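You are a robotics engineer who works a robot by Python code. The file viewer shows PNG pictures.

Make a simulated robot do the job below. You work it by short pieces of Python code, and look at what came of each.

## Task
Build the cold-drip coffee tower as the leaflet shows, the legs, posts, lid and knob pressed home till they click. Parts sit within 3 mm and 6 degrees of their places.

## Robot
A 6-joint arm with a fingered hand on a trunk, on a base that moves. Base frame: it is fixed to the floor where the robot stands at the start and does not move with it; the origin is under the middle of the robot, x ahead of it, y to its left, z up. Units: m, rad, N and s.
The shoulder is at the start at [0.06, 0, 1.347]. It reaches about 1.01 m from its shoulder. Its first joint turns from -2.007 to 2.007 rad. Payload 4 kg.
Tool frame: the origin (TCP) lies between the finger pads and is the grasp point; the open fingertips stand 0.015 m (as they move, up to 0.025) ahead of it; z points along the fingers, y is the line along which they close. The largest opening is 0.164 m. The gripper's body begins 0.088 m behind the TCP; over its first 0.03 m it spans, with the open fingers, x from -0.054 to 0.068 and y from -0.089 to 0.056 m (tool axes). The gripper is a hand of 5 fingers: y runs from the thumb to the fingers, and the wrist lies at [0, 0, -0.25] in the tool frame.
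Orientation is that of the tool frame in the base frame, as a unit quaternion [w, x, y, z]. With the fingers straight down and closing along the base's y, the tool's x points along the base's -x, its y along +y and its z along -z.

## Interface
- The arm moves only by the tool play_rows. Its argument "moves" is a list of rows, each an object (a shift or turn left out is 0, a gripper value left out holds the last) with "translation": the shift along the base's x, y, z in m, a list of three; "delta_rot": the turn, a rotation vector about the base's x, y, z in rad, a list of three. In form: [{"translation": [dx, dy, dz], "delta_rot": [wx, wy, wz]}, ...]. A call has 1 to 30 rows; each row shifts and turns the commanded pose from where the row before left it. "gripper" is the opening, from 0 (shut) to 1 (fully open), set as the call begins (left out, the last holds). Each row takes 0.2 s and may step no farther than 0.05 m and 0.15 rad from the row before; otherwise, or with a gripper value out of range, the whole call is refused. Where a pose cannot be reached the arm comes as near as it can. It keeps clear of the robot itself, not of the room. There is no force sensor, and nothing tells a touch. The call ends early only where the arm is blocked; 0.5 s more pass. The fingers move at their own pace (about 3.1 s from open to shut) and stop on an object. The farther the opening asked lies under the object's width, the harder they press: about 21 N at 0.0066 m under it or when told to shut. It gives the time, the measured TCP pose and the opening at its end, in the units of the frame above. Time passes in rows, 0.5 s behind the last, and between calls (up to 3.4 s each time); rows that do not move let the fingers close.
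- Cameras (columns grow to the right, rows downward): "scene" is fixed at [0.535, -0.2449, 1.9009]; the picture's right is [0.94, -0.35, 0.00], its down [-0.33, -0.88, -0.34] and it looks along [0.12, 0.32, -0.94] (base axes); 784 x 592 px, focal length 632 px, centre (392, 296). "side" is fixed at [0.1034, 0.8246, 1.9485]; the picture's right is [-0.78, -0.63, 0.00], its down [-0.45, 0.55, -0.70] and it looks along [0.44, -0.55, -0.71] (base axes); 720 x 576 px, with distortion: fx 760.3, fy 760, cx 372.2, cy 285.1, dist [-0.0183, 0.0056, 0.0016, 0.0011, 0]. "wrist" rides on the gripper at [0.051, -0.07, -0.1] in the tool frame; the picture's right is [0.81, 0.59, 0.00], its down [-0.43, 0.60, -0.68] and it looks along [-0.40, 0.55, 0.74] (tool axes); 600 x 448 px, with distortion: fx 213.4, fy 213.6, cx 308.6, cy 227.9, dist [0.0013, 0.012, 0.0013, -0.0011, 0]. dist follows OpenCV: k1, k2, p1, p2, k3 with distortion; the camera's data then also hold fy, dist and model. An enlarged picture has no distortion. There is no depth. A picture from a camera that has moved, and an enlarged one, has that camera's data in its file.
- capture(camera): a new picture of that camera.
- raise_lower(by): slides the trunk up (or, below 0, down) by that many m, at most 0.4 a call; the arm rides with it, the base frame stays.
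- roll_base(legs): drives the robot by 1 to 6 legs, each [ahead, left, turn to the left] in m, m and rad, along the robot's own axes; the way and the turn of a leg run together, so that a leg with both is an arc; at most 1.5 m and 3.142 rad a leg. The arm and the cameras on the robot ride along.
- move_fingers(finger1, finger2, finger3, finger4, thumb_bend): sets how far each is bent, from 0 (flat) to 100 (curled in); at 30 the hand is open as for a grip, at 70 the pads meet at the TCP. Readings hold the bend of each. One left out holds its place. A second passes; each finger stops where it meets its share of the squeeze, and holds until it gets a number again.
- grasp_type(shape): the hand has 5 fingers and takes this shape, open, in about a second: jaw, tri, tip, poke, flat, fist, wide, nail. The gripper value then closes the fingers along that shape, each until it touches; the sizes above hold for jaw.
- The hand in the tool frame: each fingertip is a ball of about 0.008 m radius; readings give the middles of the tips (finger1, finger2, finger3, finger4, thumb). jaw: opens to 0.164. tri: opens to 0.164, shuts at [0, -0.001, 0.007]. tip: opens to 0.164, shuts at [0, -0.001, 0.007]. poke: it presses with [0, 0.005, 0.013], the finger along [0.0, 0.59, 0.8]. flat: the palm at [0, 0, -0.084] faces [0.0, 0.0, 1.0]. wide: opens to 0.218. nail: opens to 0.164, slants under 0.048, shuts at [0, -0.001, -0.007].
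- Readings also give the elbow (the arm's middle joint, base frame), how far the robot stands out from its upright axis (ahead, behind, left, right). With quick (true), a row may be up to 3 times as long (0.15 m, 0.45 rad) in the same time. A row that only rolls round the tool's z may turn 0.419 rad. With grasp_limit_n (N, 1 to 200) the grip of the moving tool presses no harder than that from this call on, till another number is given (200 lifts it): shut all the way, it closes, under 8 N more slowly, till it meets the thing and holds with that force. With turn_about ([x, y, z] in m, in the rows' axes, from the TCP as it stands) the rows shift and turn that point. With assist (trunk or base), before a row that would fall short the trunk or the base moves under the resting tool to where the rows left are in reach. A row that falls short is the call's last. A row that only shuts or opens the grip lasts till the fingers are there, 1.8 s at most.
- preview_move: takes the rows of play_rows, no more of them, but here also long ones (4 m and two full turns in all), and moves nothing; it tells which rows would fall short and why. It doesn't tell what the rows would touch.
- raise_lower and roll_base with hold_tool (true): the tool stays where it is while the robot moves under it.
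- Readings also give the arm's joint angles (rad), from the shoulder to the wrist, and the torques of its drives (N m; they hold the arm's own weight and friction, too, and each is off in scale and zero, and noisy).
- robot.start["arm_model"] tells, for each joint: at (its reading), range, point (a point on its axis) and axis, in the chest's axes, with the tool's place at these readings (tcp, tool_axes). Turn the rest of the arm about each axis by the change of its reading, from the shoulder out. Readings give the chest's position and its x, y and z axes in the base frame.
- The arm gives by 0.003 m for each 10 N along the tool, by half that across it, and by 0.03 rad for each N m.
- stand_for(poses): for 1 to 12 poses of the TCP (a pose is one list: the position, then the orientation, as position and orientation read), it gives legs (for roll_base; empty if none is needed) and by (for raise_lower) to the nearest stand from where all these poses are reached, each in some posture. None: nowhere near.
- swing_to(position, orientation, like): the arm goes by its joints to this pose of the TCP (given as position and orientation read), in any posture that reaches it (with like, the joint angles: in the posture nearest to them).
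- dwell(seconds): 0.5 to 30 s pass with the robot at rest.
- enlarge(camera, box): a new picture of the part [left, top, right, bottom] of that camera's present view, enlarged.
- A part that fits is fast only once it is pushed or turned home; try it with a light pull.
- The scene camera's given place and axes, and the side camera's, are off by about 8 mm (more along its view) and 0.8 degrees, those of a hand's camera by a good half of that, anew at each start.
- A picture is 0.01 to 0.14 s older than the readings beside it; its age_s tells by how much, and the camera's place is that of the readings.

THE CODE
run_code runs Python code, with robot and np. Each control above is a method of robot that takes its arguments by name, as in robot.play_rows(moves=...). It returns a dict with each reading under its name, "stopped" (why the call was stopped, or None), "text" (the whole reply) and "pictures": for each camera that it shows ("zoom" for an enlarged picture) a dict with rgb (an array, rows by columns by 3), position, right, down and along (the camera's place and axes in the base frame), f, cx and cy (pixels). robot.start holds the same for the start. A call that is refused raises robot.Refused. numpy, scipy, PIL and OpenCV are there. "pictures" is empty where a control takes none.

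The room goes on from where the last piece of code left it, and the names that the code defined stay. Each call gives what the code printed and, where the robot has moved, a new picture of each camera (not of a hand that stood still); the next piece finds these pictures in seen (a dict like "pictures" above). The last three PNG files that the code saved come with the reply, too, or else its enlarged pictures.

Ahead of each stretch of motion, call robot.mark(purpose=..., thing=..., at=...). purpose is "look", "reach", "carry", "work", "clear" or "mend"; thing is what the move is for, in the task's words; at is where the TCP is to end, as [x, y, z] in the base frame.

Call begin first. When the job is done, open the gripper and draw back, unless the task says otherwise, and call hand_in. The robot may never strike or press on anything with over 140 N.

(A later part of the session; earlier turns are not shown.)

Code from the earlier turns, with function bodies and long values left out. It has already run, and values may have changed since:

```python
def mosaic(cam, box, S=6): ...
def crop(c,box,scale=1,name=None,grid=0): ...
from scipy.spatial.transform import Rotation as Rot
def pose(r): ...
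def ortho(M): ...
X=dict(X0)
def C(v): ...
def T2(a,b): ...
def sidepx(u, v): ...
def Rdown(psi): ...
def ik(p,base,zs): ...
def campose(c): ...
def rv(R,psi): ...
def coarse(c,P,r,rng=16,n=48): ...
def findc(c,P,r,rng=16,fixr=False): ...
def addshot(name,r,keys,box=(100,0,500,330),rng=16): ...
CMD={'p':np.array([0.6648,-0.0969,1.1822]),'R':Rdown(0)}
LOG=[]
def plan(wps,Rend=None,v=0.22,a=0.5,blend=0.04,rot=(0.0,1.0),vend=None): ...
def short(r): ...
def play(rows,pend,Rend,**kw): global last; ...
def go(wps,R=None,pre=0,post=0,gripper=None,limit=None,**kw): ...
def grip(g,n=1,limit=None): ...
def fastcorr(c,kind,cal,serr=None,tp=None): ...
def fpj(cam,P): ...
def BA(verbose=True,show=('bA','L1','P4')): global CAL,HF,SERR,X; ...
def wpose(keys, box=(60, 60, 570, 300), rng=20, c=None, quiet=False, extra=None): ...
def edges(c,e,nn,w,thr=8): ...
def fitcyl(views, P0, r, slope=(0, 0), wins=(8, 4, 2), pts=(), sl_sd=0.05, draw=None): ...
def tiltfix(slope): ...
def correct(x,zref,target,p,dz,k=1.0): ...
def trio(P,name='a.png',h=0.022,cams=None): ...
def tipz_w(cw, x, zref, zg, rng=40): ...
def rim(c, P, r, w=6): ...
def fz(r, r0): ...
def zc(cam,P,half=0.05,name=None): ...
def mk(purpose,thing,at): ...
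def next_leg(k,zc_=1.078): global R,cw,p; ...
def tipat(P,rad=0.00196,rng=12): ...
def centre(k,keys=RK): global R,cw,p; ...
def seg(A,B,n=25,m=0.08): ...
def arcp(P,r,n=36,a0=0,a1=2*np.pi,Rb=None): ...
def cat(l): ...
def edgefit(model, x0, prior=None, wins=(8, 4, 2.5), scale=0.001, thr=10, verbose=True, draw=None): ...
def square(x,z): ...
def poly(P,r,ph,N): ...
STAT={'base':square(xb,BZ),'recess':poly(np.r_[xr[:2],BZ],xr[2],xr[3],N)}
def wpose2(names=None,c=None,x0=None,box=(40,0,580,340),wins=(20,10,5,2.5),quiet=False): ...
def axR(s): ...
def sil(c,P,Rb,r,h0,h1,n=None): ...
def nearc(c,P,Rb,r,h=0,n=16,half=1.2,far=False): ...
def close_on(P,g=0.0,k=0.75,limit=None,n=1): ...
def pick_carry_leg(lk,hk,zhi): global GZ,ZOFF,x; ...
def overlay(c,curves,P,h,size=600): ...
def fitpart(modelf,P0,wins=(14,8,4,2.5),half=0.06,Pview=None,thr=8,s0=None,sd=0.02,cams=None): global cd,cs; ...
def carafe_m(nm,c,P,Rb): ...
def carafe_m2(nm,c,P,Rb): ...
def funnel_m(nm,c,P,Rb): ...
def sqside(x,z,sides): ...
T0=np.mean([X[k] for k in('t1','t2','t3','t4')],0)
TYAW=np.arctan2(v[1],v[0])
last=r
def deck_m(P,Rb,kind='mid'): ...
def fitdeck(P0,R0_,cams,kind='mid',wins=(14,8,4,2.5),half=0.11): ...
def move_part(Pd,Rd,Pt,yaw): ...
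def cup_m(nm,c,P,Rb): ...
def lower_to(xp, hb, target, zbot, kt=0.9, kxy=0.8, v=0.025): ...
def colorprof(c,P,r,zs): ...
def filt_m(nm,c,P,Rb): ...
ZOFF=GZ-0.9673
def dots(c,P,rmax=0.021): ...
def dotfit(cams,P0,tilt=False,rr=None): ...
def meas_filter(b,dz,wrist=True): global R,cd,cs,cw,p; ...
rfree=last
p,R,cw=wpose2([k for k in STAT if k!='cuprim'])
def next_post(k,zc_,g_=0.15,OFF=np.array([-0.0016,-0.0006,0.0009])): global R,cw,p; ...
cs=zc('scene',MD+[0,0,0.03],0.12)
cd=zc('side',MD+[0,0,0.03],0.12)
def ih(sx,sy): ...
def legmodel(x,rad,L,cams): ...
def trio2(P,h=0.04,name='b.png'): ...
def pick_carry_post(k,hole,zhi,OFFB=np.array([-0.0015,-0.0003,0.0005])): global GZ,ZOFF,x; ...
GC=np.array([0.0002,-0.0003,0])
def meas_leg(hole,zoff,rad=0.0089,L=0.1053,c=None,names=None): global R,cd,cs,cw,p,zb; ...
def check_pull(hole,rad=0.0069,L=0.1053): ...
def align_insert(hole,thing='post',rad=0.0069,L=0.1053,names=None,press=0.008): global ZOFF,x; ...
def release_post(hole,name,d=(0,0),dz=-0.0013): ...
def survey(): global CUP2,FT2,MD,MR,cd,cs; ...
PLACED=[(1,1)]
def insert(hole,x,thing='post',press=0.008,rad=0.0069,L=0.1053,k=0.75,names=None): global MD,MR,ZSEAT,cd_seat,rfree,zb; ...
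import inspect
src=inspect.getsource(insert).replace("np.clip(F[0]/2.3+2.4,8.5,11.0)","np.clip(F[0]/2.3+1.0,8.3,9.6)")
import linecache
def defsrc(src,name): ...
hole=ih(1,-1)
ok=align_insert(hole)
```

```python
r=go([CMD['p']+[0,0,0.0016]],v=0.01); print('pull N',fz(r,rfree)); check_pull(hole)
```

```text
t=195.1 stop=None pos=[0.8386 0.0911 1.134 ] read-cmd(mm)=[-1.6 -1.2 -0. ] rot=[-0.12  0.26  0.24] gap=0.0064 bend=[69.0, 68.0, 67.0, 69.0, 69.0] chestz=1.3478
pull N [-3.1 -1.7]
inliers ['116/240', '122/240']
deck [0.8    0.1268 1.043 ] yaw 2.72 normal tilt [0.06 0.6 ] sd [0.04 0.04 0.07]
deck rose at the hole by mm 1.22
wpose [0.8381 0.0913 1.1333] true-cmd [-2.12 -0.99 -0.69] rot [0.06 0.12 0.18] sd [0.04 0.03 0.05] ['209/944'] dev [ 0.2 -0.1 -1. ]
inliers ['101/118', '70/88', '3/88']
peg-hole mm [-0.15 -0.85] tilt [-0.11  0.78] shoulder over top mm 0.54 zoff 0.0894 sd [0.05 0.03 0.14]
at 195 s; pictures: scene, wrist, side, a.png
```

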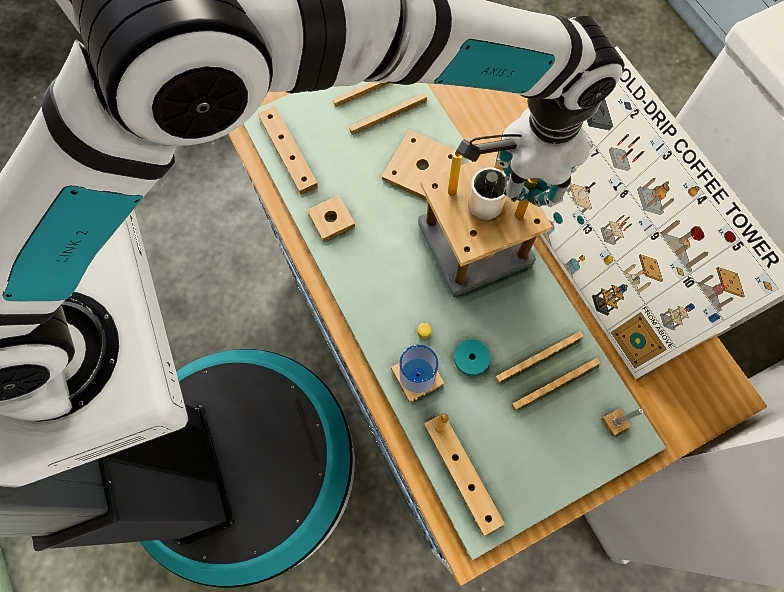

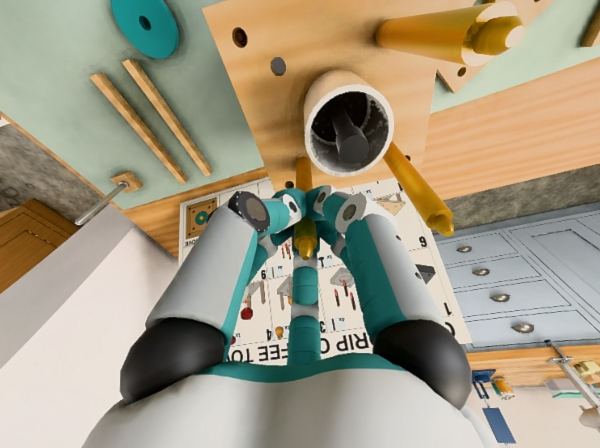

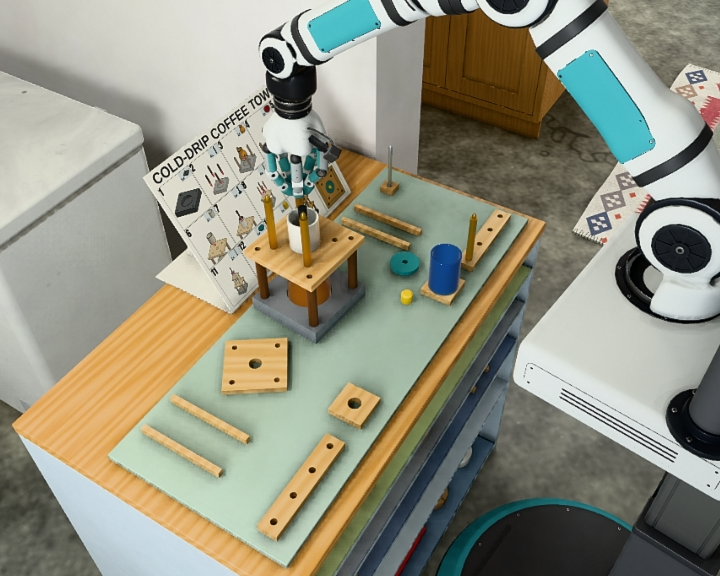

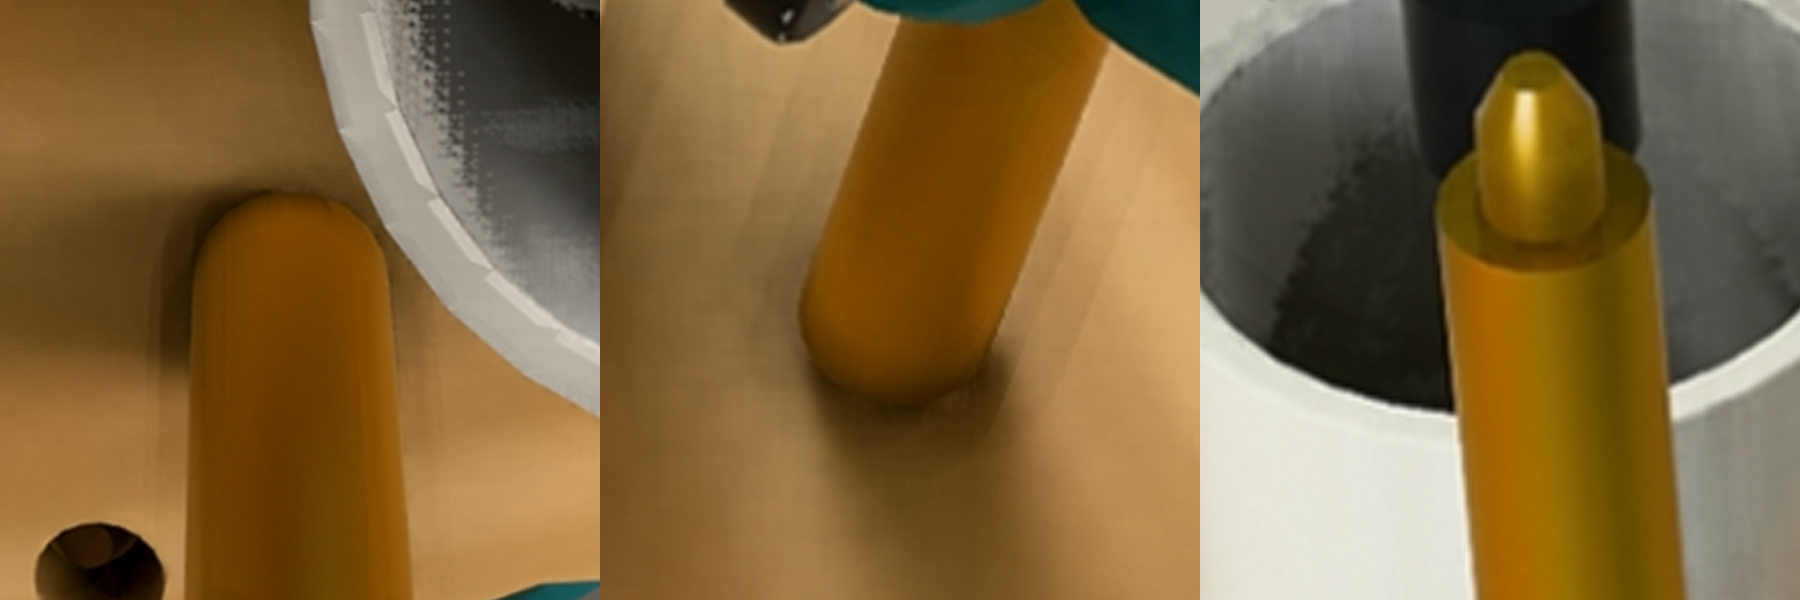

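```python
release_post(hole,'A',(0,0),dz=-0.0026)
PLACED.append((1,-1))
next_post('P1',1.19)
survey()
crop(cw,[900,500,2800,2100],0.45,'b.png');
```

```text
t=196.0 stop=None pos=[0.8388 0.091  1.1318] read-cmd(mm)=[-1.4 -1.3  0.4] rot=[-0.12  0.26  0.24] gap=0.0066 bend=[69.0, 68.0, 67.0, 68.0, 69.0] chestz=1.3479
t=197.5 stop=None pos=[0.8386 0.0919 1.1318] read-cmd(mm)=[-1.6 -0.4  0.4] rot=[-0.12  0.26  0.08] gap=0.0335 bend=[62.0, 62.0, 62.0, 62.0, 62.0] chestz=1.3479
t=201.7 stop=None pos=[ 0.6268 -0.1475  0.9954] read-cmd(mm)=[0.5 0.4 1. ] rot=[0.16 0.04 0.08] gap=0.0332 bend=[62.0, 62.0, 62.0, 62.0, 62.0] chestz=1.3473
wpose [ 0.6261 -0.1477  0.9949] true-cmd [-0.22  0.2   0.51] rot [0.19 0.04 0.15] sd [0.11 0.04 0.1 ] ['97/944'] dev [ 0.2  0.5 -0.5]
post - grip centre mm [-1.3786 -0.8029]
tip check px (array([0.1, 0. ]), np.float64(1.97))
inliers ['127/240', '125/240']
deck [0.8    0.1266 1.0422] yaw 2.69 normal tilt [ 0.04 -0.04] sd [0.04 0.04 0.06]
deck - axis [ 0.5   0.95 -0.22]
inliers ['172/190', '146/190']
part [0.7997 0.1259 1.1024] tilt [ 0.02 -0.01] sd [0.05 0.05 0.08] [0.09 0.1 ]
cup - axis [ 0.18  0.18 -0.  ]
found [0.799  0.1254 1.1235] diff mm [ 0.04 -0.02  0.  ] miss 0.01
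post (1, 1) found [0.8361 0.1662 1.1585] diff mm [-0.06 -0.15  0.02] miss 0.0
post (-1, 1) found [0.7603 0.1627 1.1586] diff mm [-0.03 -0.13  0.  ] miss 0.03
post (1, -1) found [0.8397 0.0904 1.1585] diff mm [-0.04 -0.08  0.01] miss 0.0
at 202 s; pictures: scene, wrist, side, a.png, b.png
```

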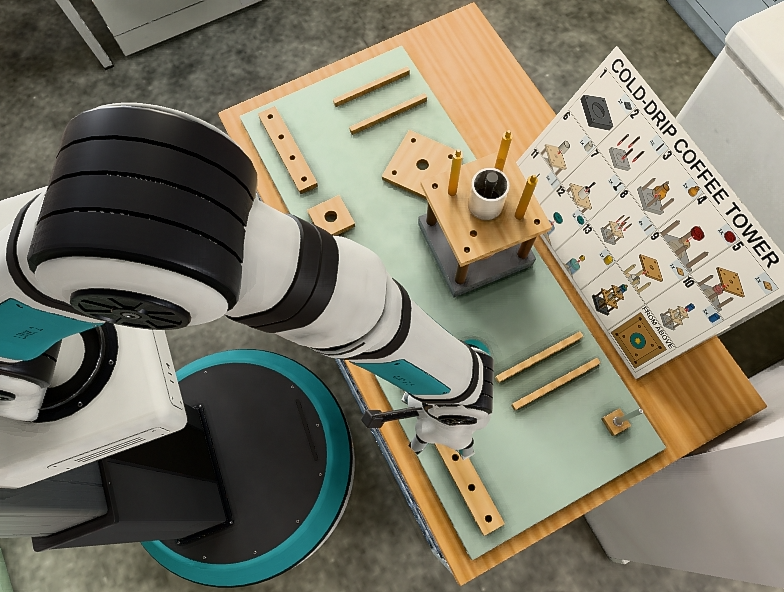

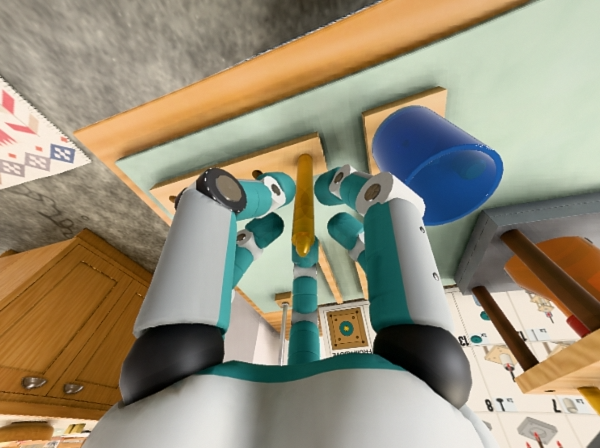

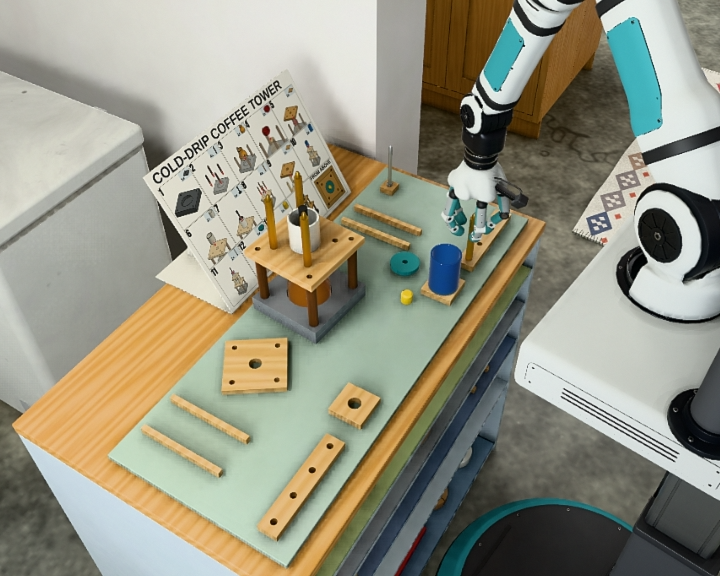

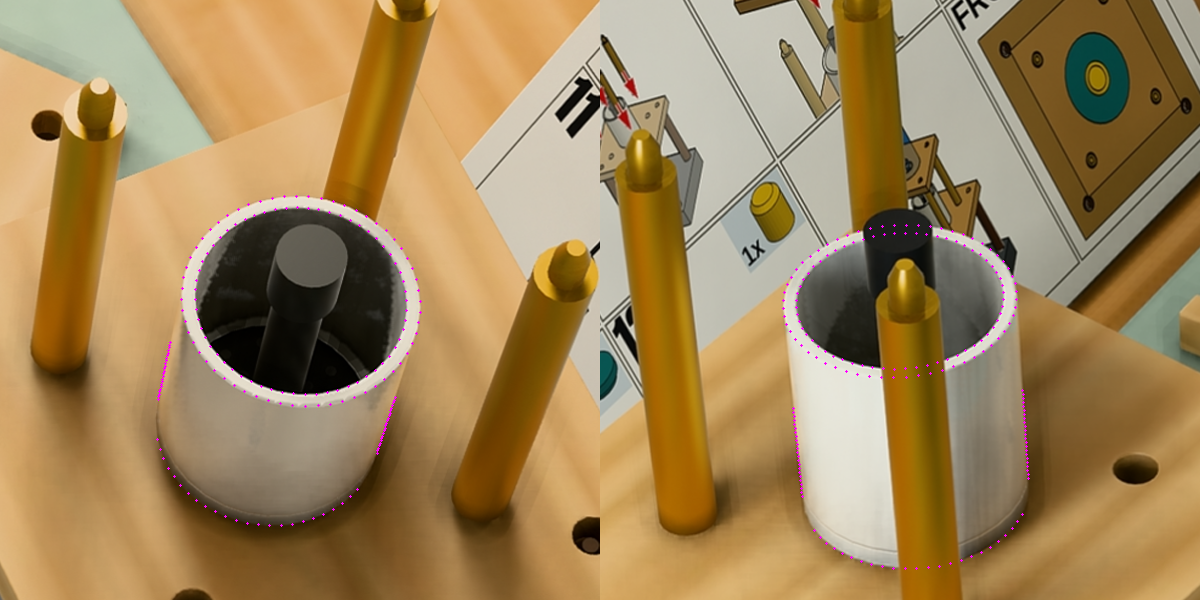

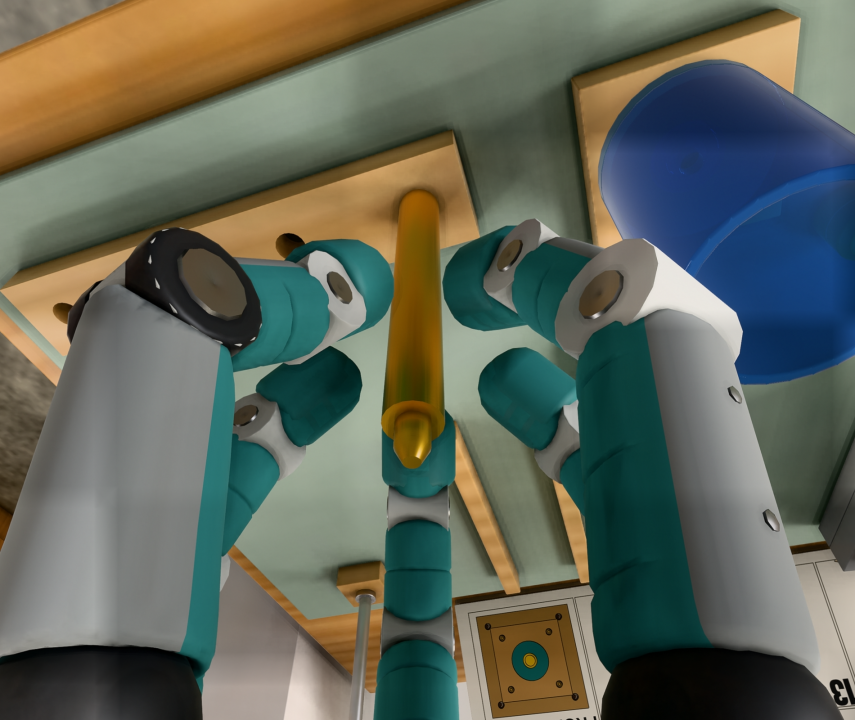

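```python
hole=ih(-1,-1); print(hole)
pick_carry_post('P1',hole,1.185,np.array([-0.0014,-0.0006,0.0013]))
```

```text
[0.7638 0.0869 1.0422]
t=203.2 stop=None pos=[ 0.625  -0.1483  0.9938] read-cmd(mm)=[-0.3  0.2 -0.6] rot=[ 0.19 -0.12  0.08] gap=0.0103 bend=[68.0, 68.0, 68.0, 69.0, 68.0] chestz=1.3472
[[0.0118, -0.0041, 0.0056], [0.0085, 0.0098, 0.0066], [-0.0064, 0.0101, 0.0062], [-0.0111, -0.0023, 0.0062], [0.0003, -0.0111, 0.0059]]
every row is in reach
t=207.2 stop=None pos=[0.7639 0.0856 1.149 ] read-cmd(mm)=[-1.7 -1.9  1.2] rot=[ 0.19 -0.12  0.08] gap=0.0109 bend=[69.0, 68.0, 69.0, 69.0, 67.0] chestz=1.3465
wpose [0.7639 0.0875 1.1492] true-cmd [-1.73 -0.    1.38] rot [ 0.05 -0.01  0.21] sd [0.04 0.03 0.04] ['413/944'] dev [ 0.3  1.1 -0.3]
inliers ['74/118', '62/88', '67/88']
peg-hole mm [0.28 0.67] tilt [0.35 0.55] shoulder over top mm 18.8 zoff 0.0882 sd [0.05 0.03 0.13]
at 207 s; pictures: scene, wrist, side, a.png, b.png
```

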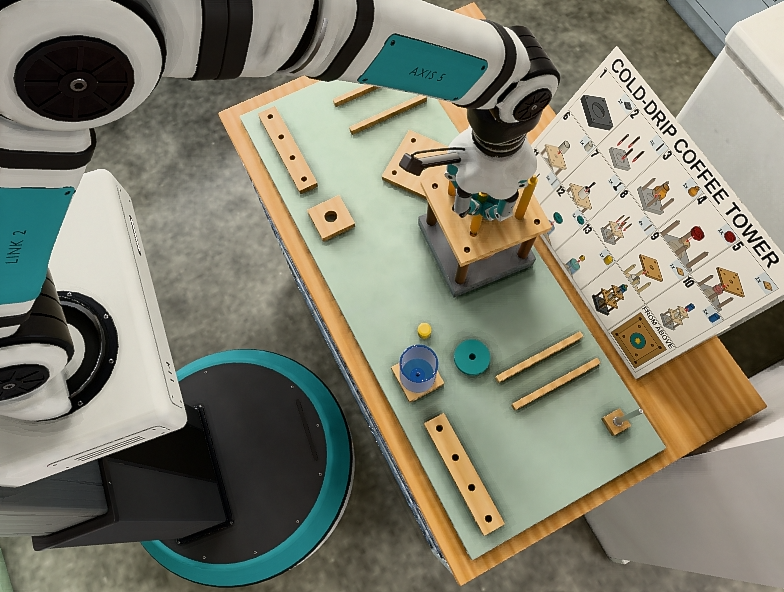

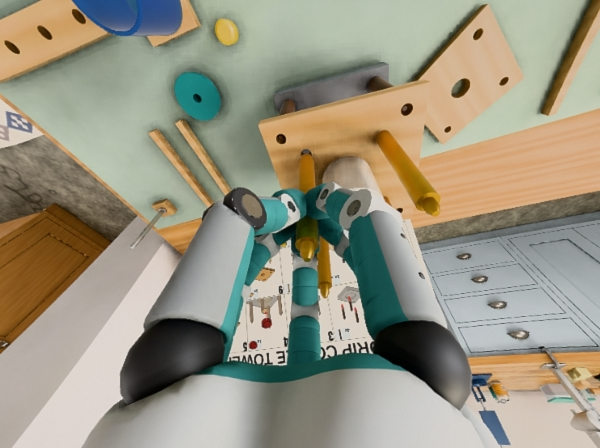

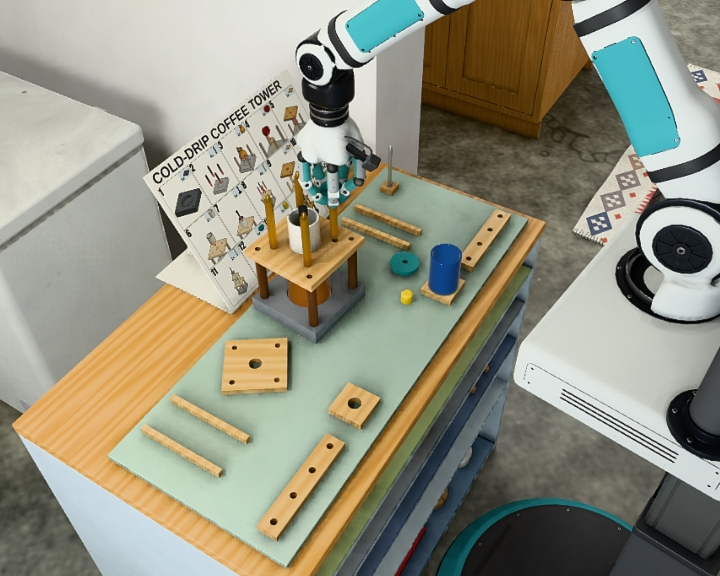

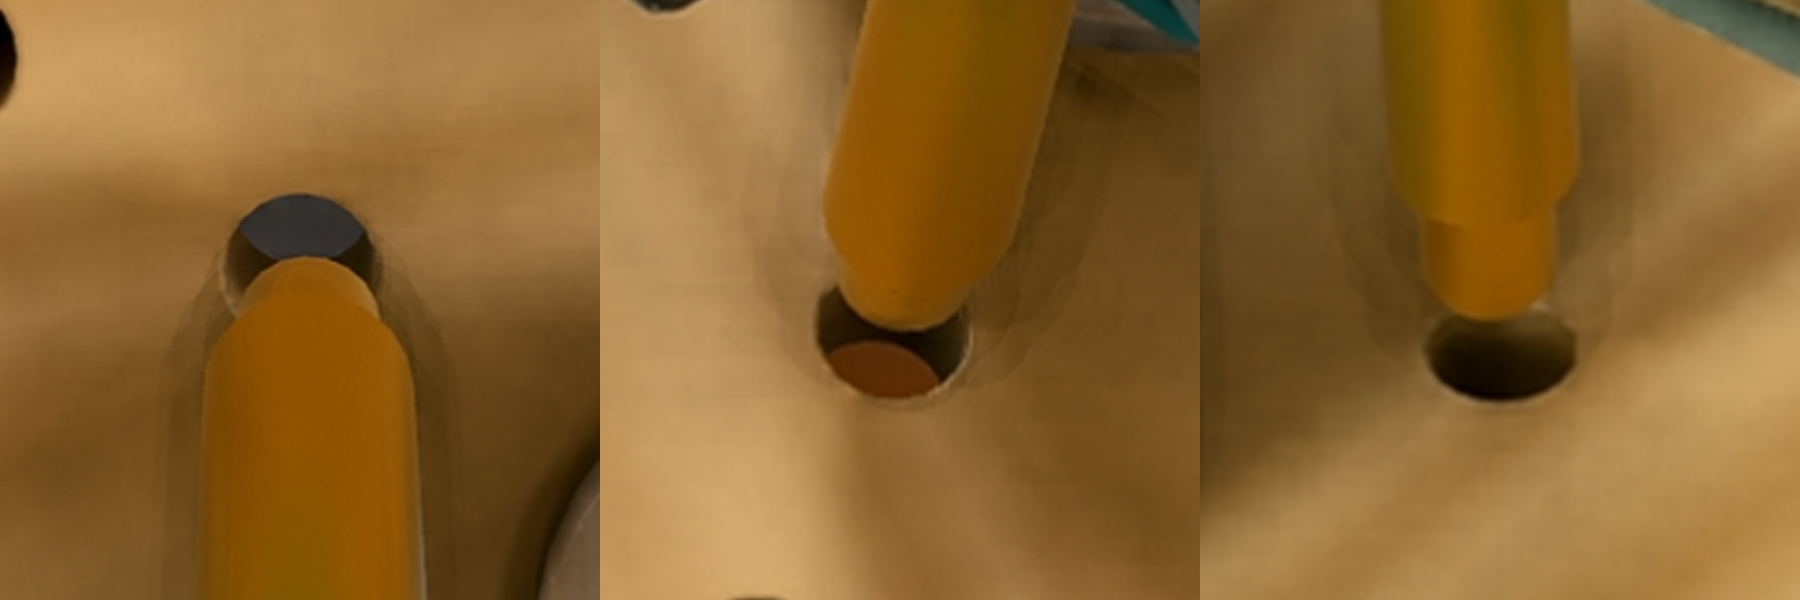

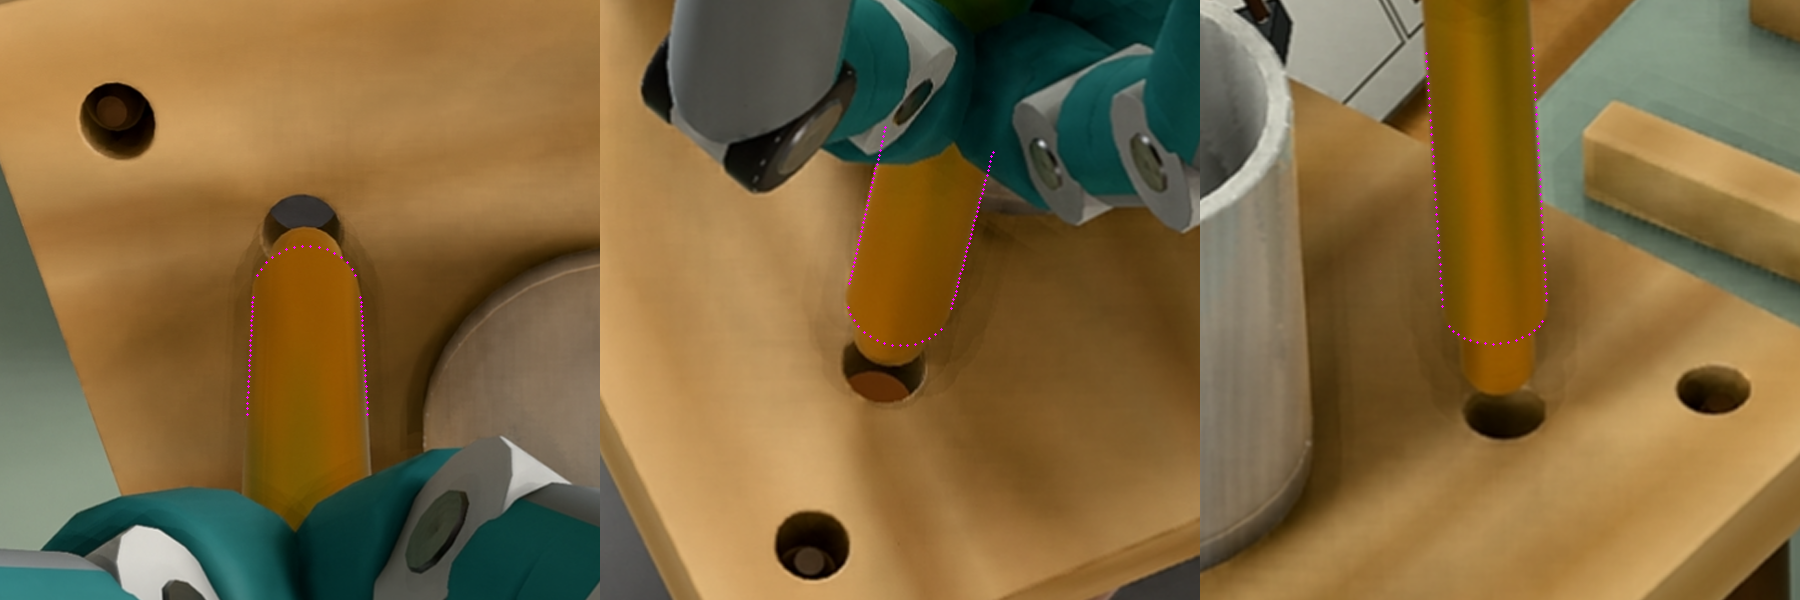

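```python
cams={'w':cw,'s':cs,'d':cd}
P=p+R@(GC+[0,0,ZOFF])
for s0 in [(0,0),(0.02,0),(-0.02,0),(0,0.02),(0,-0.02),(-0.02,0.02)]:
    xx=edgefit(lambda x:legmodel(x,0.0069,0.1053,cams),np.r_[P,s0],prior=None,wins=(14,8,4,2.5),scale=[1e-3]*3+[1e-2]*2)
    print(np.round((xx[:2]-xx[3:5]*0.011-hole[:2])*1000,2),np.round(np.degrees(xx[3:5]),2),round((xx[2]-hole[2])*1000,2))
trio2(hole+[0,0,0.04])
```

```text
inliers ['74/118', '62/88', '67/88']
[0.28 0.67] [0.35 0.55] 18.8
inliers ['74/118', '62/88', '67/88']
[0.28 0.67] [0.35 0.55] 18.8
inliers ['67/118', '63/88', '69/88']
[0.28 0.66] [0.36 0.55] 18.76
inliers ['74/118', '62/88', '67/88']
[0.28 0.67] [0.35 0.55] 18.8
inliers ['16/118', '67/88', '28/88']
[0.74 1.4 ] [-0.62 -0.98] 17.77
inliers ['41/118', '62/88', '60/88']
[0.16 0.59] [0.54 0.61] 15.42
at 207 s; pictures: b.png
```

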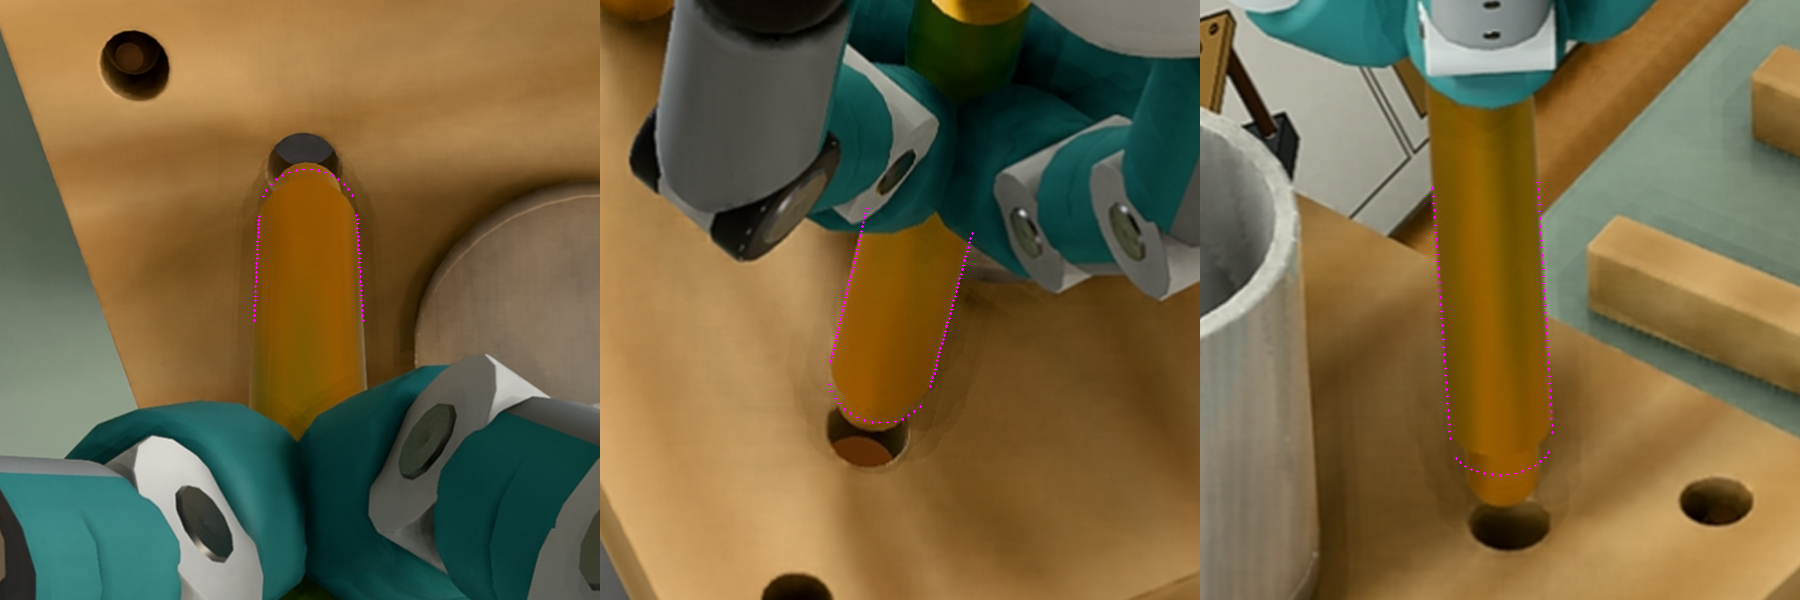

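```python
defsrc(inspect.getsource(insert).replace("np.clip(F[0]/2.3+1.0,8.3,9.6)","np.clip(F[0]/2.3+1.6,9.2,10.2)"),'insert')
x=meas_leg(hole,ZOFF,0.0069)
ok=align_insert(hole); print(ok)
```

```text
wpose [0.7639 0.0875 1.1492] true-cmd [-1.73 -0.    1.38] rot [ 0.05 -0.01  0.21] sd [0.04 0.03 0.04] ['413/944'] dev [ 0.3  1.1 -0.3]
inliers ['75/118', '63/88', '67/88']
peg-hole mm [0.28 0.67] tilt [0.35 0.55] shoulder over top mm 18.8 zoff 0.0882 sd [0.05 0.03 0.13]
t=207.9 stop=None pos=[0.7641 0.0859 1.1431] read-cmd(mm)=[-0.6 -0.4  0.6] rot=[0.13 0.19 0.24] gap=0.0109 bend=[69.0, 68.0, 69.0, 69.0, 67.0] chestz=1.3465
wpose [0.764  0.0863 1.1434] true-cmd [-0.69 -0.01  0.82] rot [0.11 0.12 0.15] sd [0.04 0.03 0.03] ['404/944'] dev [ 0.2  0.2 -0.1]
inliers ['76/118', '66/88', '66/88']
peg-hole mm [0.55 0.47] tilt [ 0.22 -0.05] shoulder over top mm 13.09 zoff 0.088 sd [0.05 0.04 0.13]
t=209.0 stop=None pos=[0.7646 0.0846 1.1343] read-cmd(mm)=[ 0.3 -1.3 -0.2] rot=[0.13 0.19 0.08] gap=0.0109 bend=[69.0, 68.0, 69.0, 69.0, 67.0] chestz=1.3465
entry N [-1.2  1. ]
t=209.9 stop=None pos=[0.7639 0.0847 1.13  ] read-cmd(mm)=[-0.4 -1.2  8.6] rot=[ 0.17 -0.38  0.23] gap=0.0112 bend=[69.0, 69.0, 69.0, 69.0, 67.0] chestz=1.3471
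press N [23.8 20.4]
inliers ['94/240', '104/240']
deck [0.8    0.1266 1.0422] yaw 2.69 normal tilt [ 0.03 -0.04] sd [0.04 0.04 0.07]
up 0.010199999999999999
t=210.8 stop=None pos=[0.7619 0.0855 1.1307] read-cmd(mm)=[-2.4 -0.4 -0.9] rot=[0.03 0.25 0.08] gap=0.0112 bend=[69.0, 68.0, 69.0, 69.0, 67.0] chestz=1.3455
pull N [-3.4 -0.3]
inliers ['100/240', '105/240']
deck [0.8001 0.1268 1.0422] yaw 2.72 normal tilt [ 0.05 -0.04] sd [0.05 0.05 0.07]
deck rose at the hole by mm 0.04
wpose [0.7632 0.0862 1.1304] true-cmd [-1.13  0.23 -1.29] rot [0.06 0.13 0.17] sd [0.04 0.03 0.03] ['388/944'] dev [1.3 0.  0.2]
inliers ['90/118', '61/88', '79/88']
peg-hole mm [ 0.1  -0.13] tilt [-0.03  0.1 ] shoulder over top mm 0.03 zoff 0.0881 sd [0.04 0.03 0.1 ]
True
at 211 s; pictures: scene, wrist, side, a.png
```

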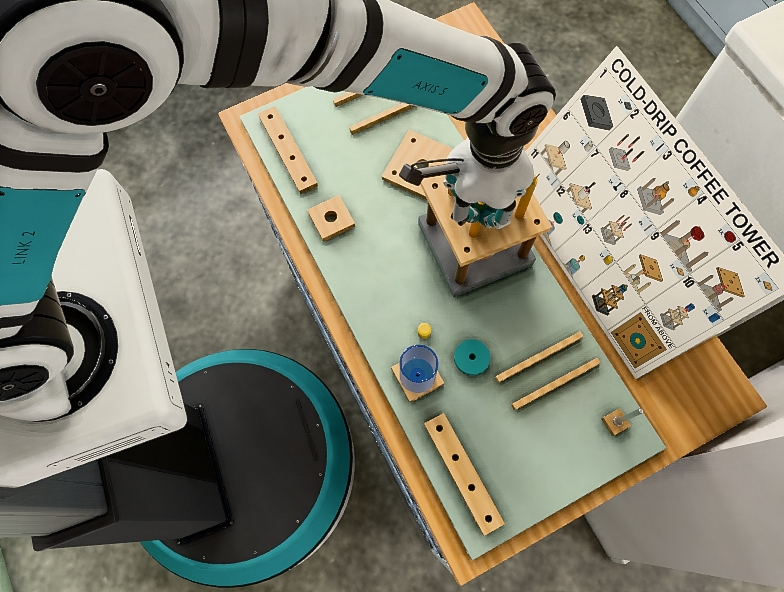

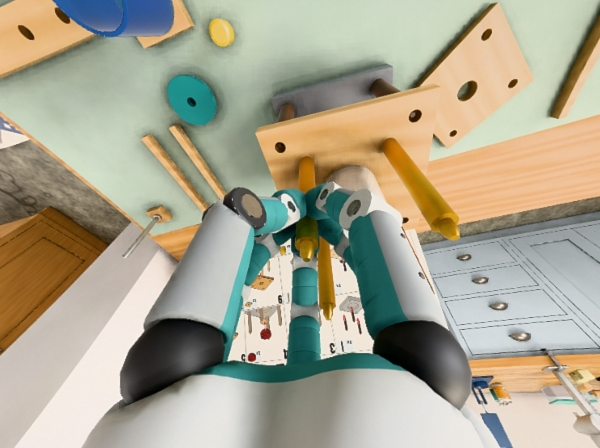

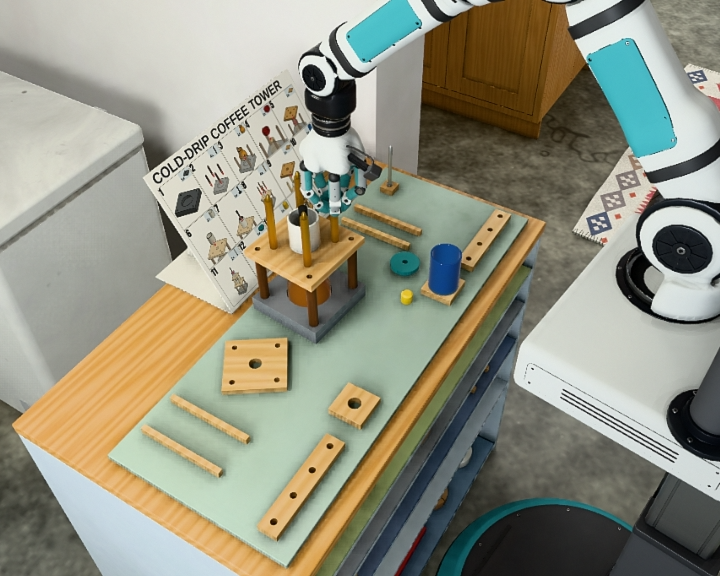

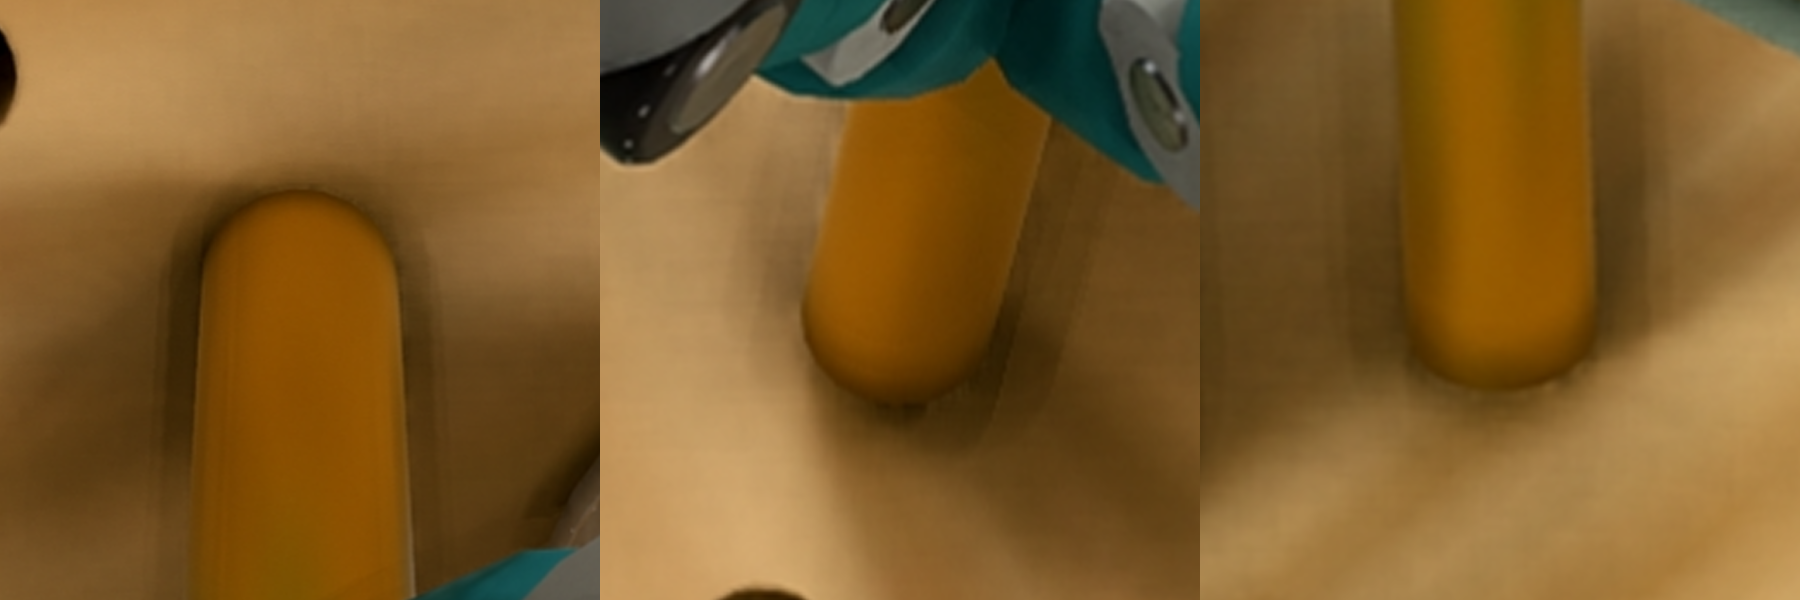

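```python
r=go([CMD['p']+[0,0,0.0015]],v=0.01); print('pull N',fz(r,rfree)); check_pull(hole)
print(list(STAT.keys())); print(X.keys())
```

```text
t=211.5 stop=None pos=[0.7633 0.0865 1.131 ] read-cmd(mm)=[-1.   0.6 -2.1] rot=[-0.03  0.16  0.08] gap=0.0112 bend=[69.0, 68.0, 69.0, 69.0, 67.0] chestz=1.3457
pull N [-2.9 -3.1]
inliers ['98/240', '99/240']
deck [0.8    0.1269 1.0429] yaw 2.65 normal tilt [0.18 0.39] sd [0.05 0.05 0.08]
deck rose at the hole by mm 1.08
wpose [0.7631 0.0868 1.1314] true-cmd [-1.18  0.89 -1.74] rot [0.05 0.1  0.18] sd [0.05 0.06 0.05] ['349/944'] dev [0.1 0.8 0.5]
inliers ['94/118', '61/88', '79/88']
peg-hole mm [ 0.11 -0.24] tilt [0.05 0.5 ] shoulder over top mm -0.02 zoff 0.0881 sd [0.04 0.03 0.09]
['base', 'lidrim', 'tankrim', 'knobrim', 't0', 't1', 't2', 't3', 't4', 'lid', 'topsq', 'middeck', 'cuprim', 'filt', 'post11', 'post-11', 'post1-1']
dict_keys(['bA', 'bB', 'bC', 'bD', 'bcA', 'bcB', 'bcC', 'bcD', 'mA', 'mB', 'mC', 'mD', 'miA', 'miB', 'miC', 'miD', 'm0', 'mcA', 'mcB', 'mcC', 'mcD', 't1', 't2', 't3', 't4', 't0', 'tc1', 'tc2', 'tc3', 'tc4', 'L1', 'L2', 'L3', 'L4', 'P1', 'P2', 'P3', 'P4', 'rod', 'filt', 'lid', 'knob', 'matA', 'matB', 'matC', 'matD', 'cup', 'tank', 'fun', 'car', 'LB', 'funrim', 'lidrim', 'cuprim', 'tankrim', 'knobrim', 'LC', 'LD', 'carrim', 'LA'])
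at 211 s; pictures: scene, wrist, side, a.png
```

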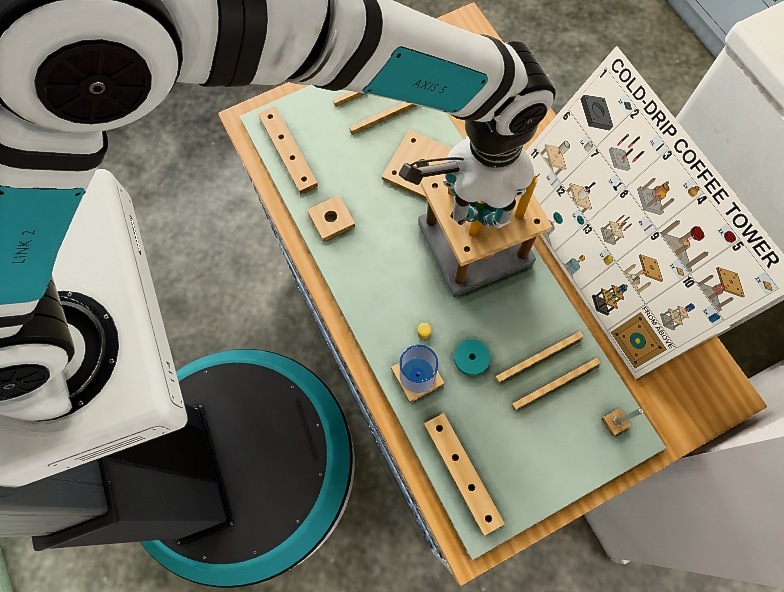

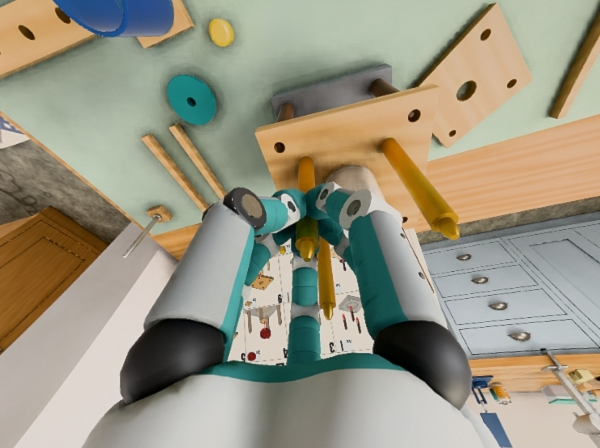

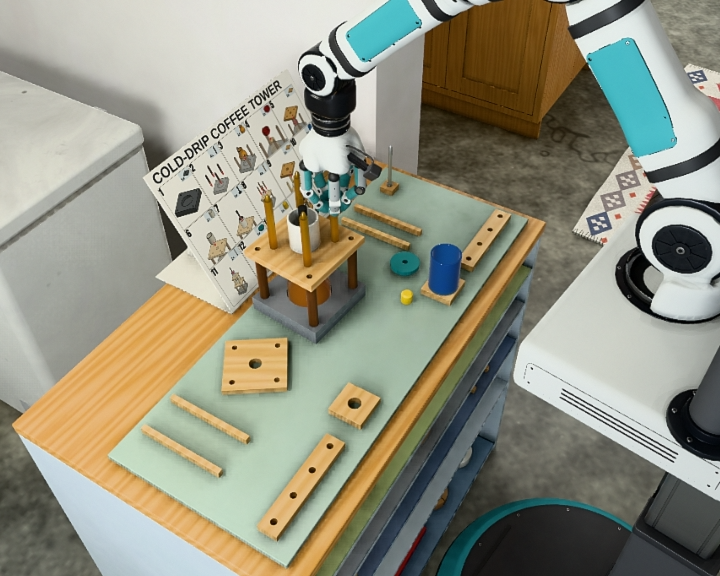

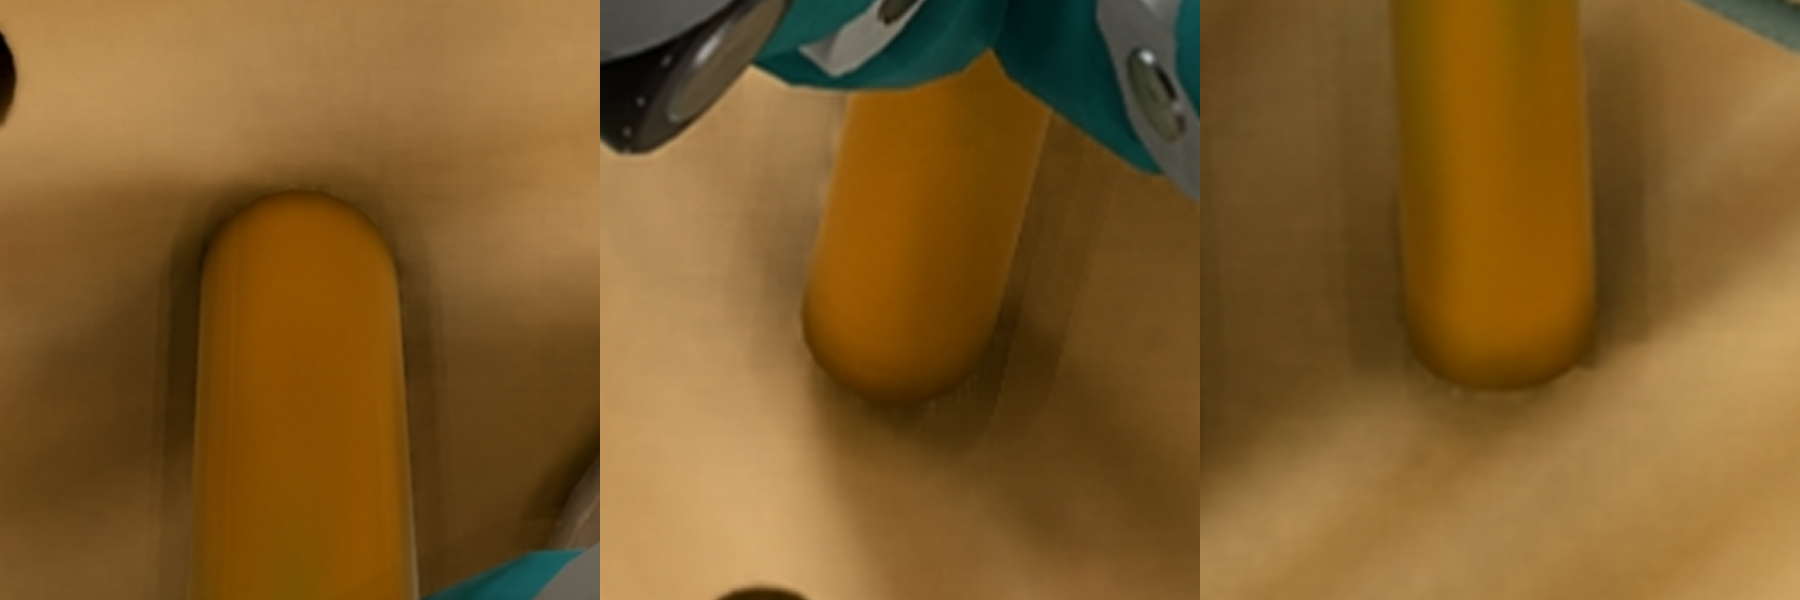

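```python
seenG=set()
for pc,Rc,r_ in LOG:
    g_=round(r_['finger_gap'],2)
    if g_>0.05 and (g_,) not in seenG:
        seenG.add((g_,)); ft=np.array(r_['fingertips']); print(r_['finger_gap'],np.round(np.linalg.norm(ft[:,:2],axis=1),4),ft[:,2])
cs=zc('scene',T0,0.1); cd=zc('side',T0,0.1)
TD,TR=fitdeck(T0,Rot.from_euler('z',TYAW).as_matrix(),[cs,cd],kind='top',wins=(8,4,2.5),half=0.09)
print(T0,np.degrees(TYAW),GC)
print(last['joint angles'] if 'joint angles' in last else last.keys())
print(robot.start['arm_model'])
```

```text
0.0736 [0.0431 0.0442 0.0438 0.0436 0.0445] [0.0065 0.0065 0.006  0.0064 0.0058]
0.0575 [0.0355 0.0352 0.036  0.0351 0.0365] [0.0065 0.0063 0.0076 0.0058 0.0066]
0.1633 [0.0911 0.0898 0.0902 0.0901 0.0897] [0.0071 0.0066 0.0077 0.0074 0.0068]
0.1872 [0.1025 0.1025 0.1037 0.1022 0.1025] [-0.0016 -0.0013 -0.001  -0.0005 -0.0009]
inliers ['93/160', '160/160']
deck [0.7696 0.301  0.9031] yaw -47.67 normal tilt [0.02 0.12] sd [0.04 0.04 0.07]
[0.7696 0.3009 0.9031] -47.60374487494041 [ 0.0002 -0.0003  0.    ]
[-0.089, 0.546, 0.0, 1.768, 0.01, 0.822, -0.365]
{'at': [0.29269, 0.27873, 0.0, 2.02807, -0.00017, 0.83479, -1.86349], 'range': [[-1.95477, 1.95477], [-0.31416, 2.70526], [0.0, 0.0], [0.03491, 2.56563], [-2.86234, 2.86234], [-1.41372, 1.41372], [-3.00197, 3.00197]], 'point': [[0.0586, -0.0005, -0.0996], [0.0584, -0.0005, 0.0004], [0.0862, -0.009, 0.1022], [0.1869, -0.0395, 0.329], [0.3038, -0.0747, 0.2711], [0.499, -0.1334, 0.0868], [0.4991, -0.1334, 0.0168]], 'axis': [[0.0012, 0.0004, -1.0], [0.2886, 0.9575, 0.0007], [0.0, 0.0, 0.0], [0.2886, 0.9575, 0.0007], [0.7104, -0.2136, -0.6706], [0.2885, 0.9575, 0.0006], [0.0011, 0.0003, -1.0]], 'slides': [False, False, False, False, False, False, False], 'tcp': [0.4993, -0.1333, -0.1632], 'tool_axes':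 [[-1.0, 0.0, -0.0011], [0.0, 1.0, 0.0003], [0.0011, 0.0003, -1.0]]}
at 211 s; pictures: a.png
```

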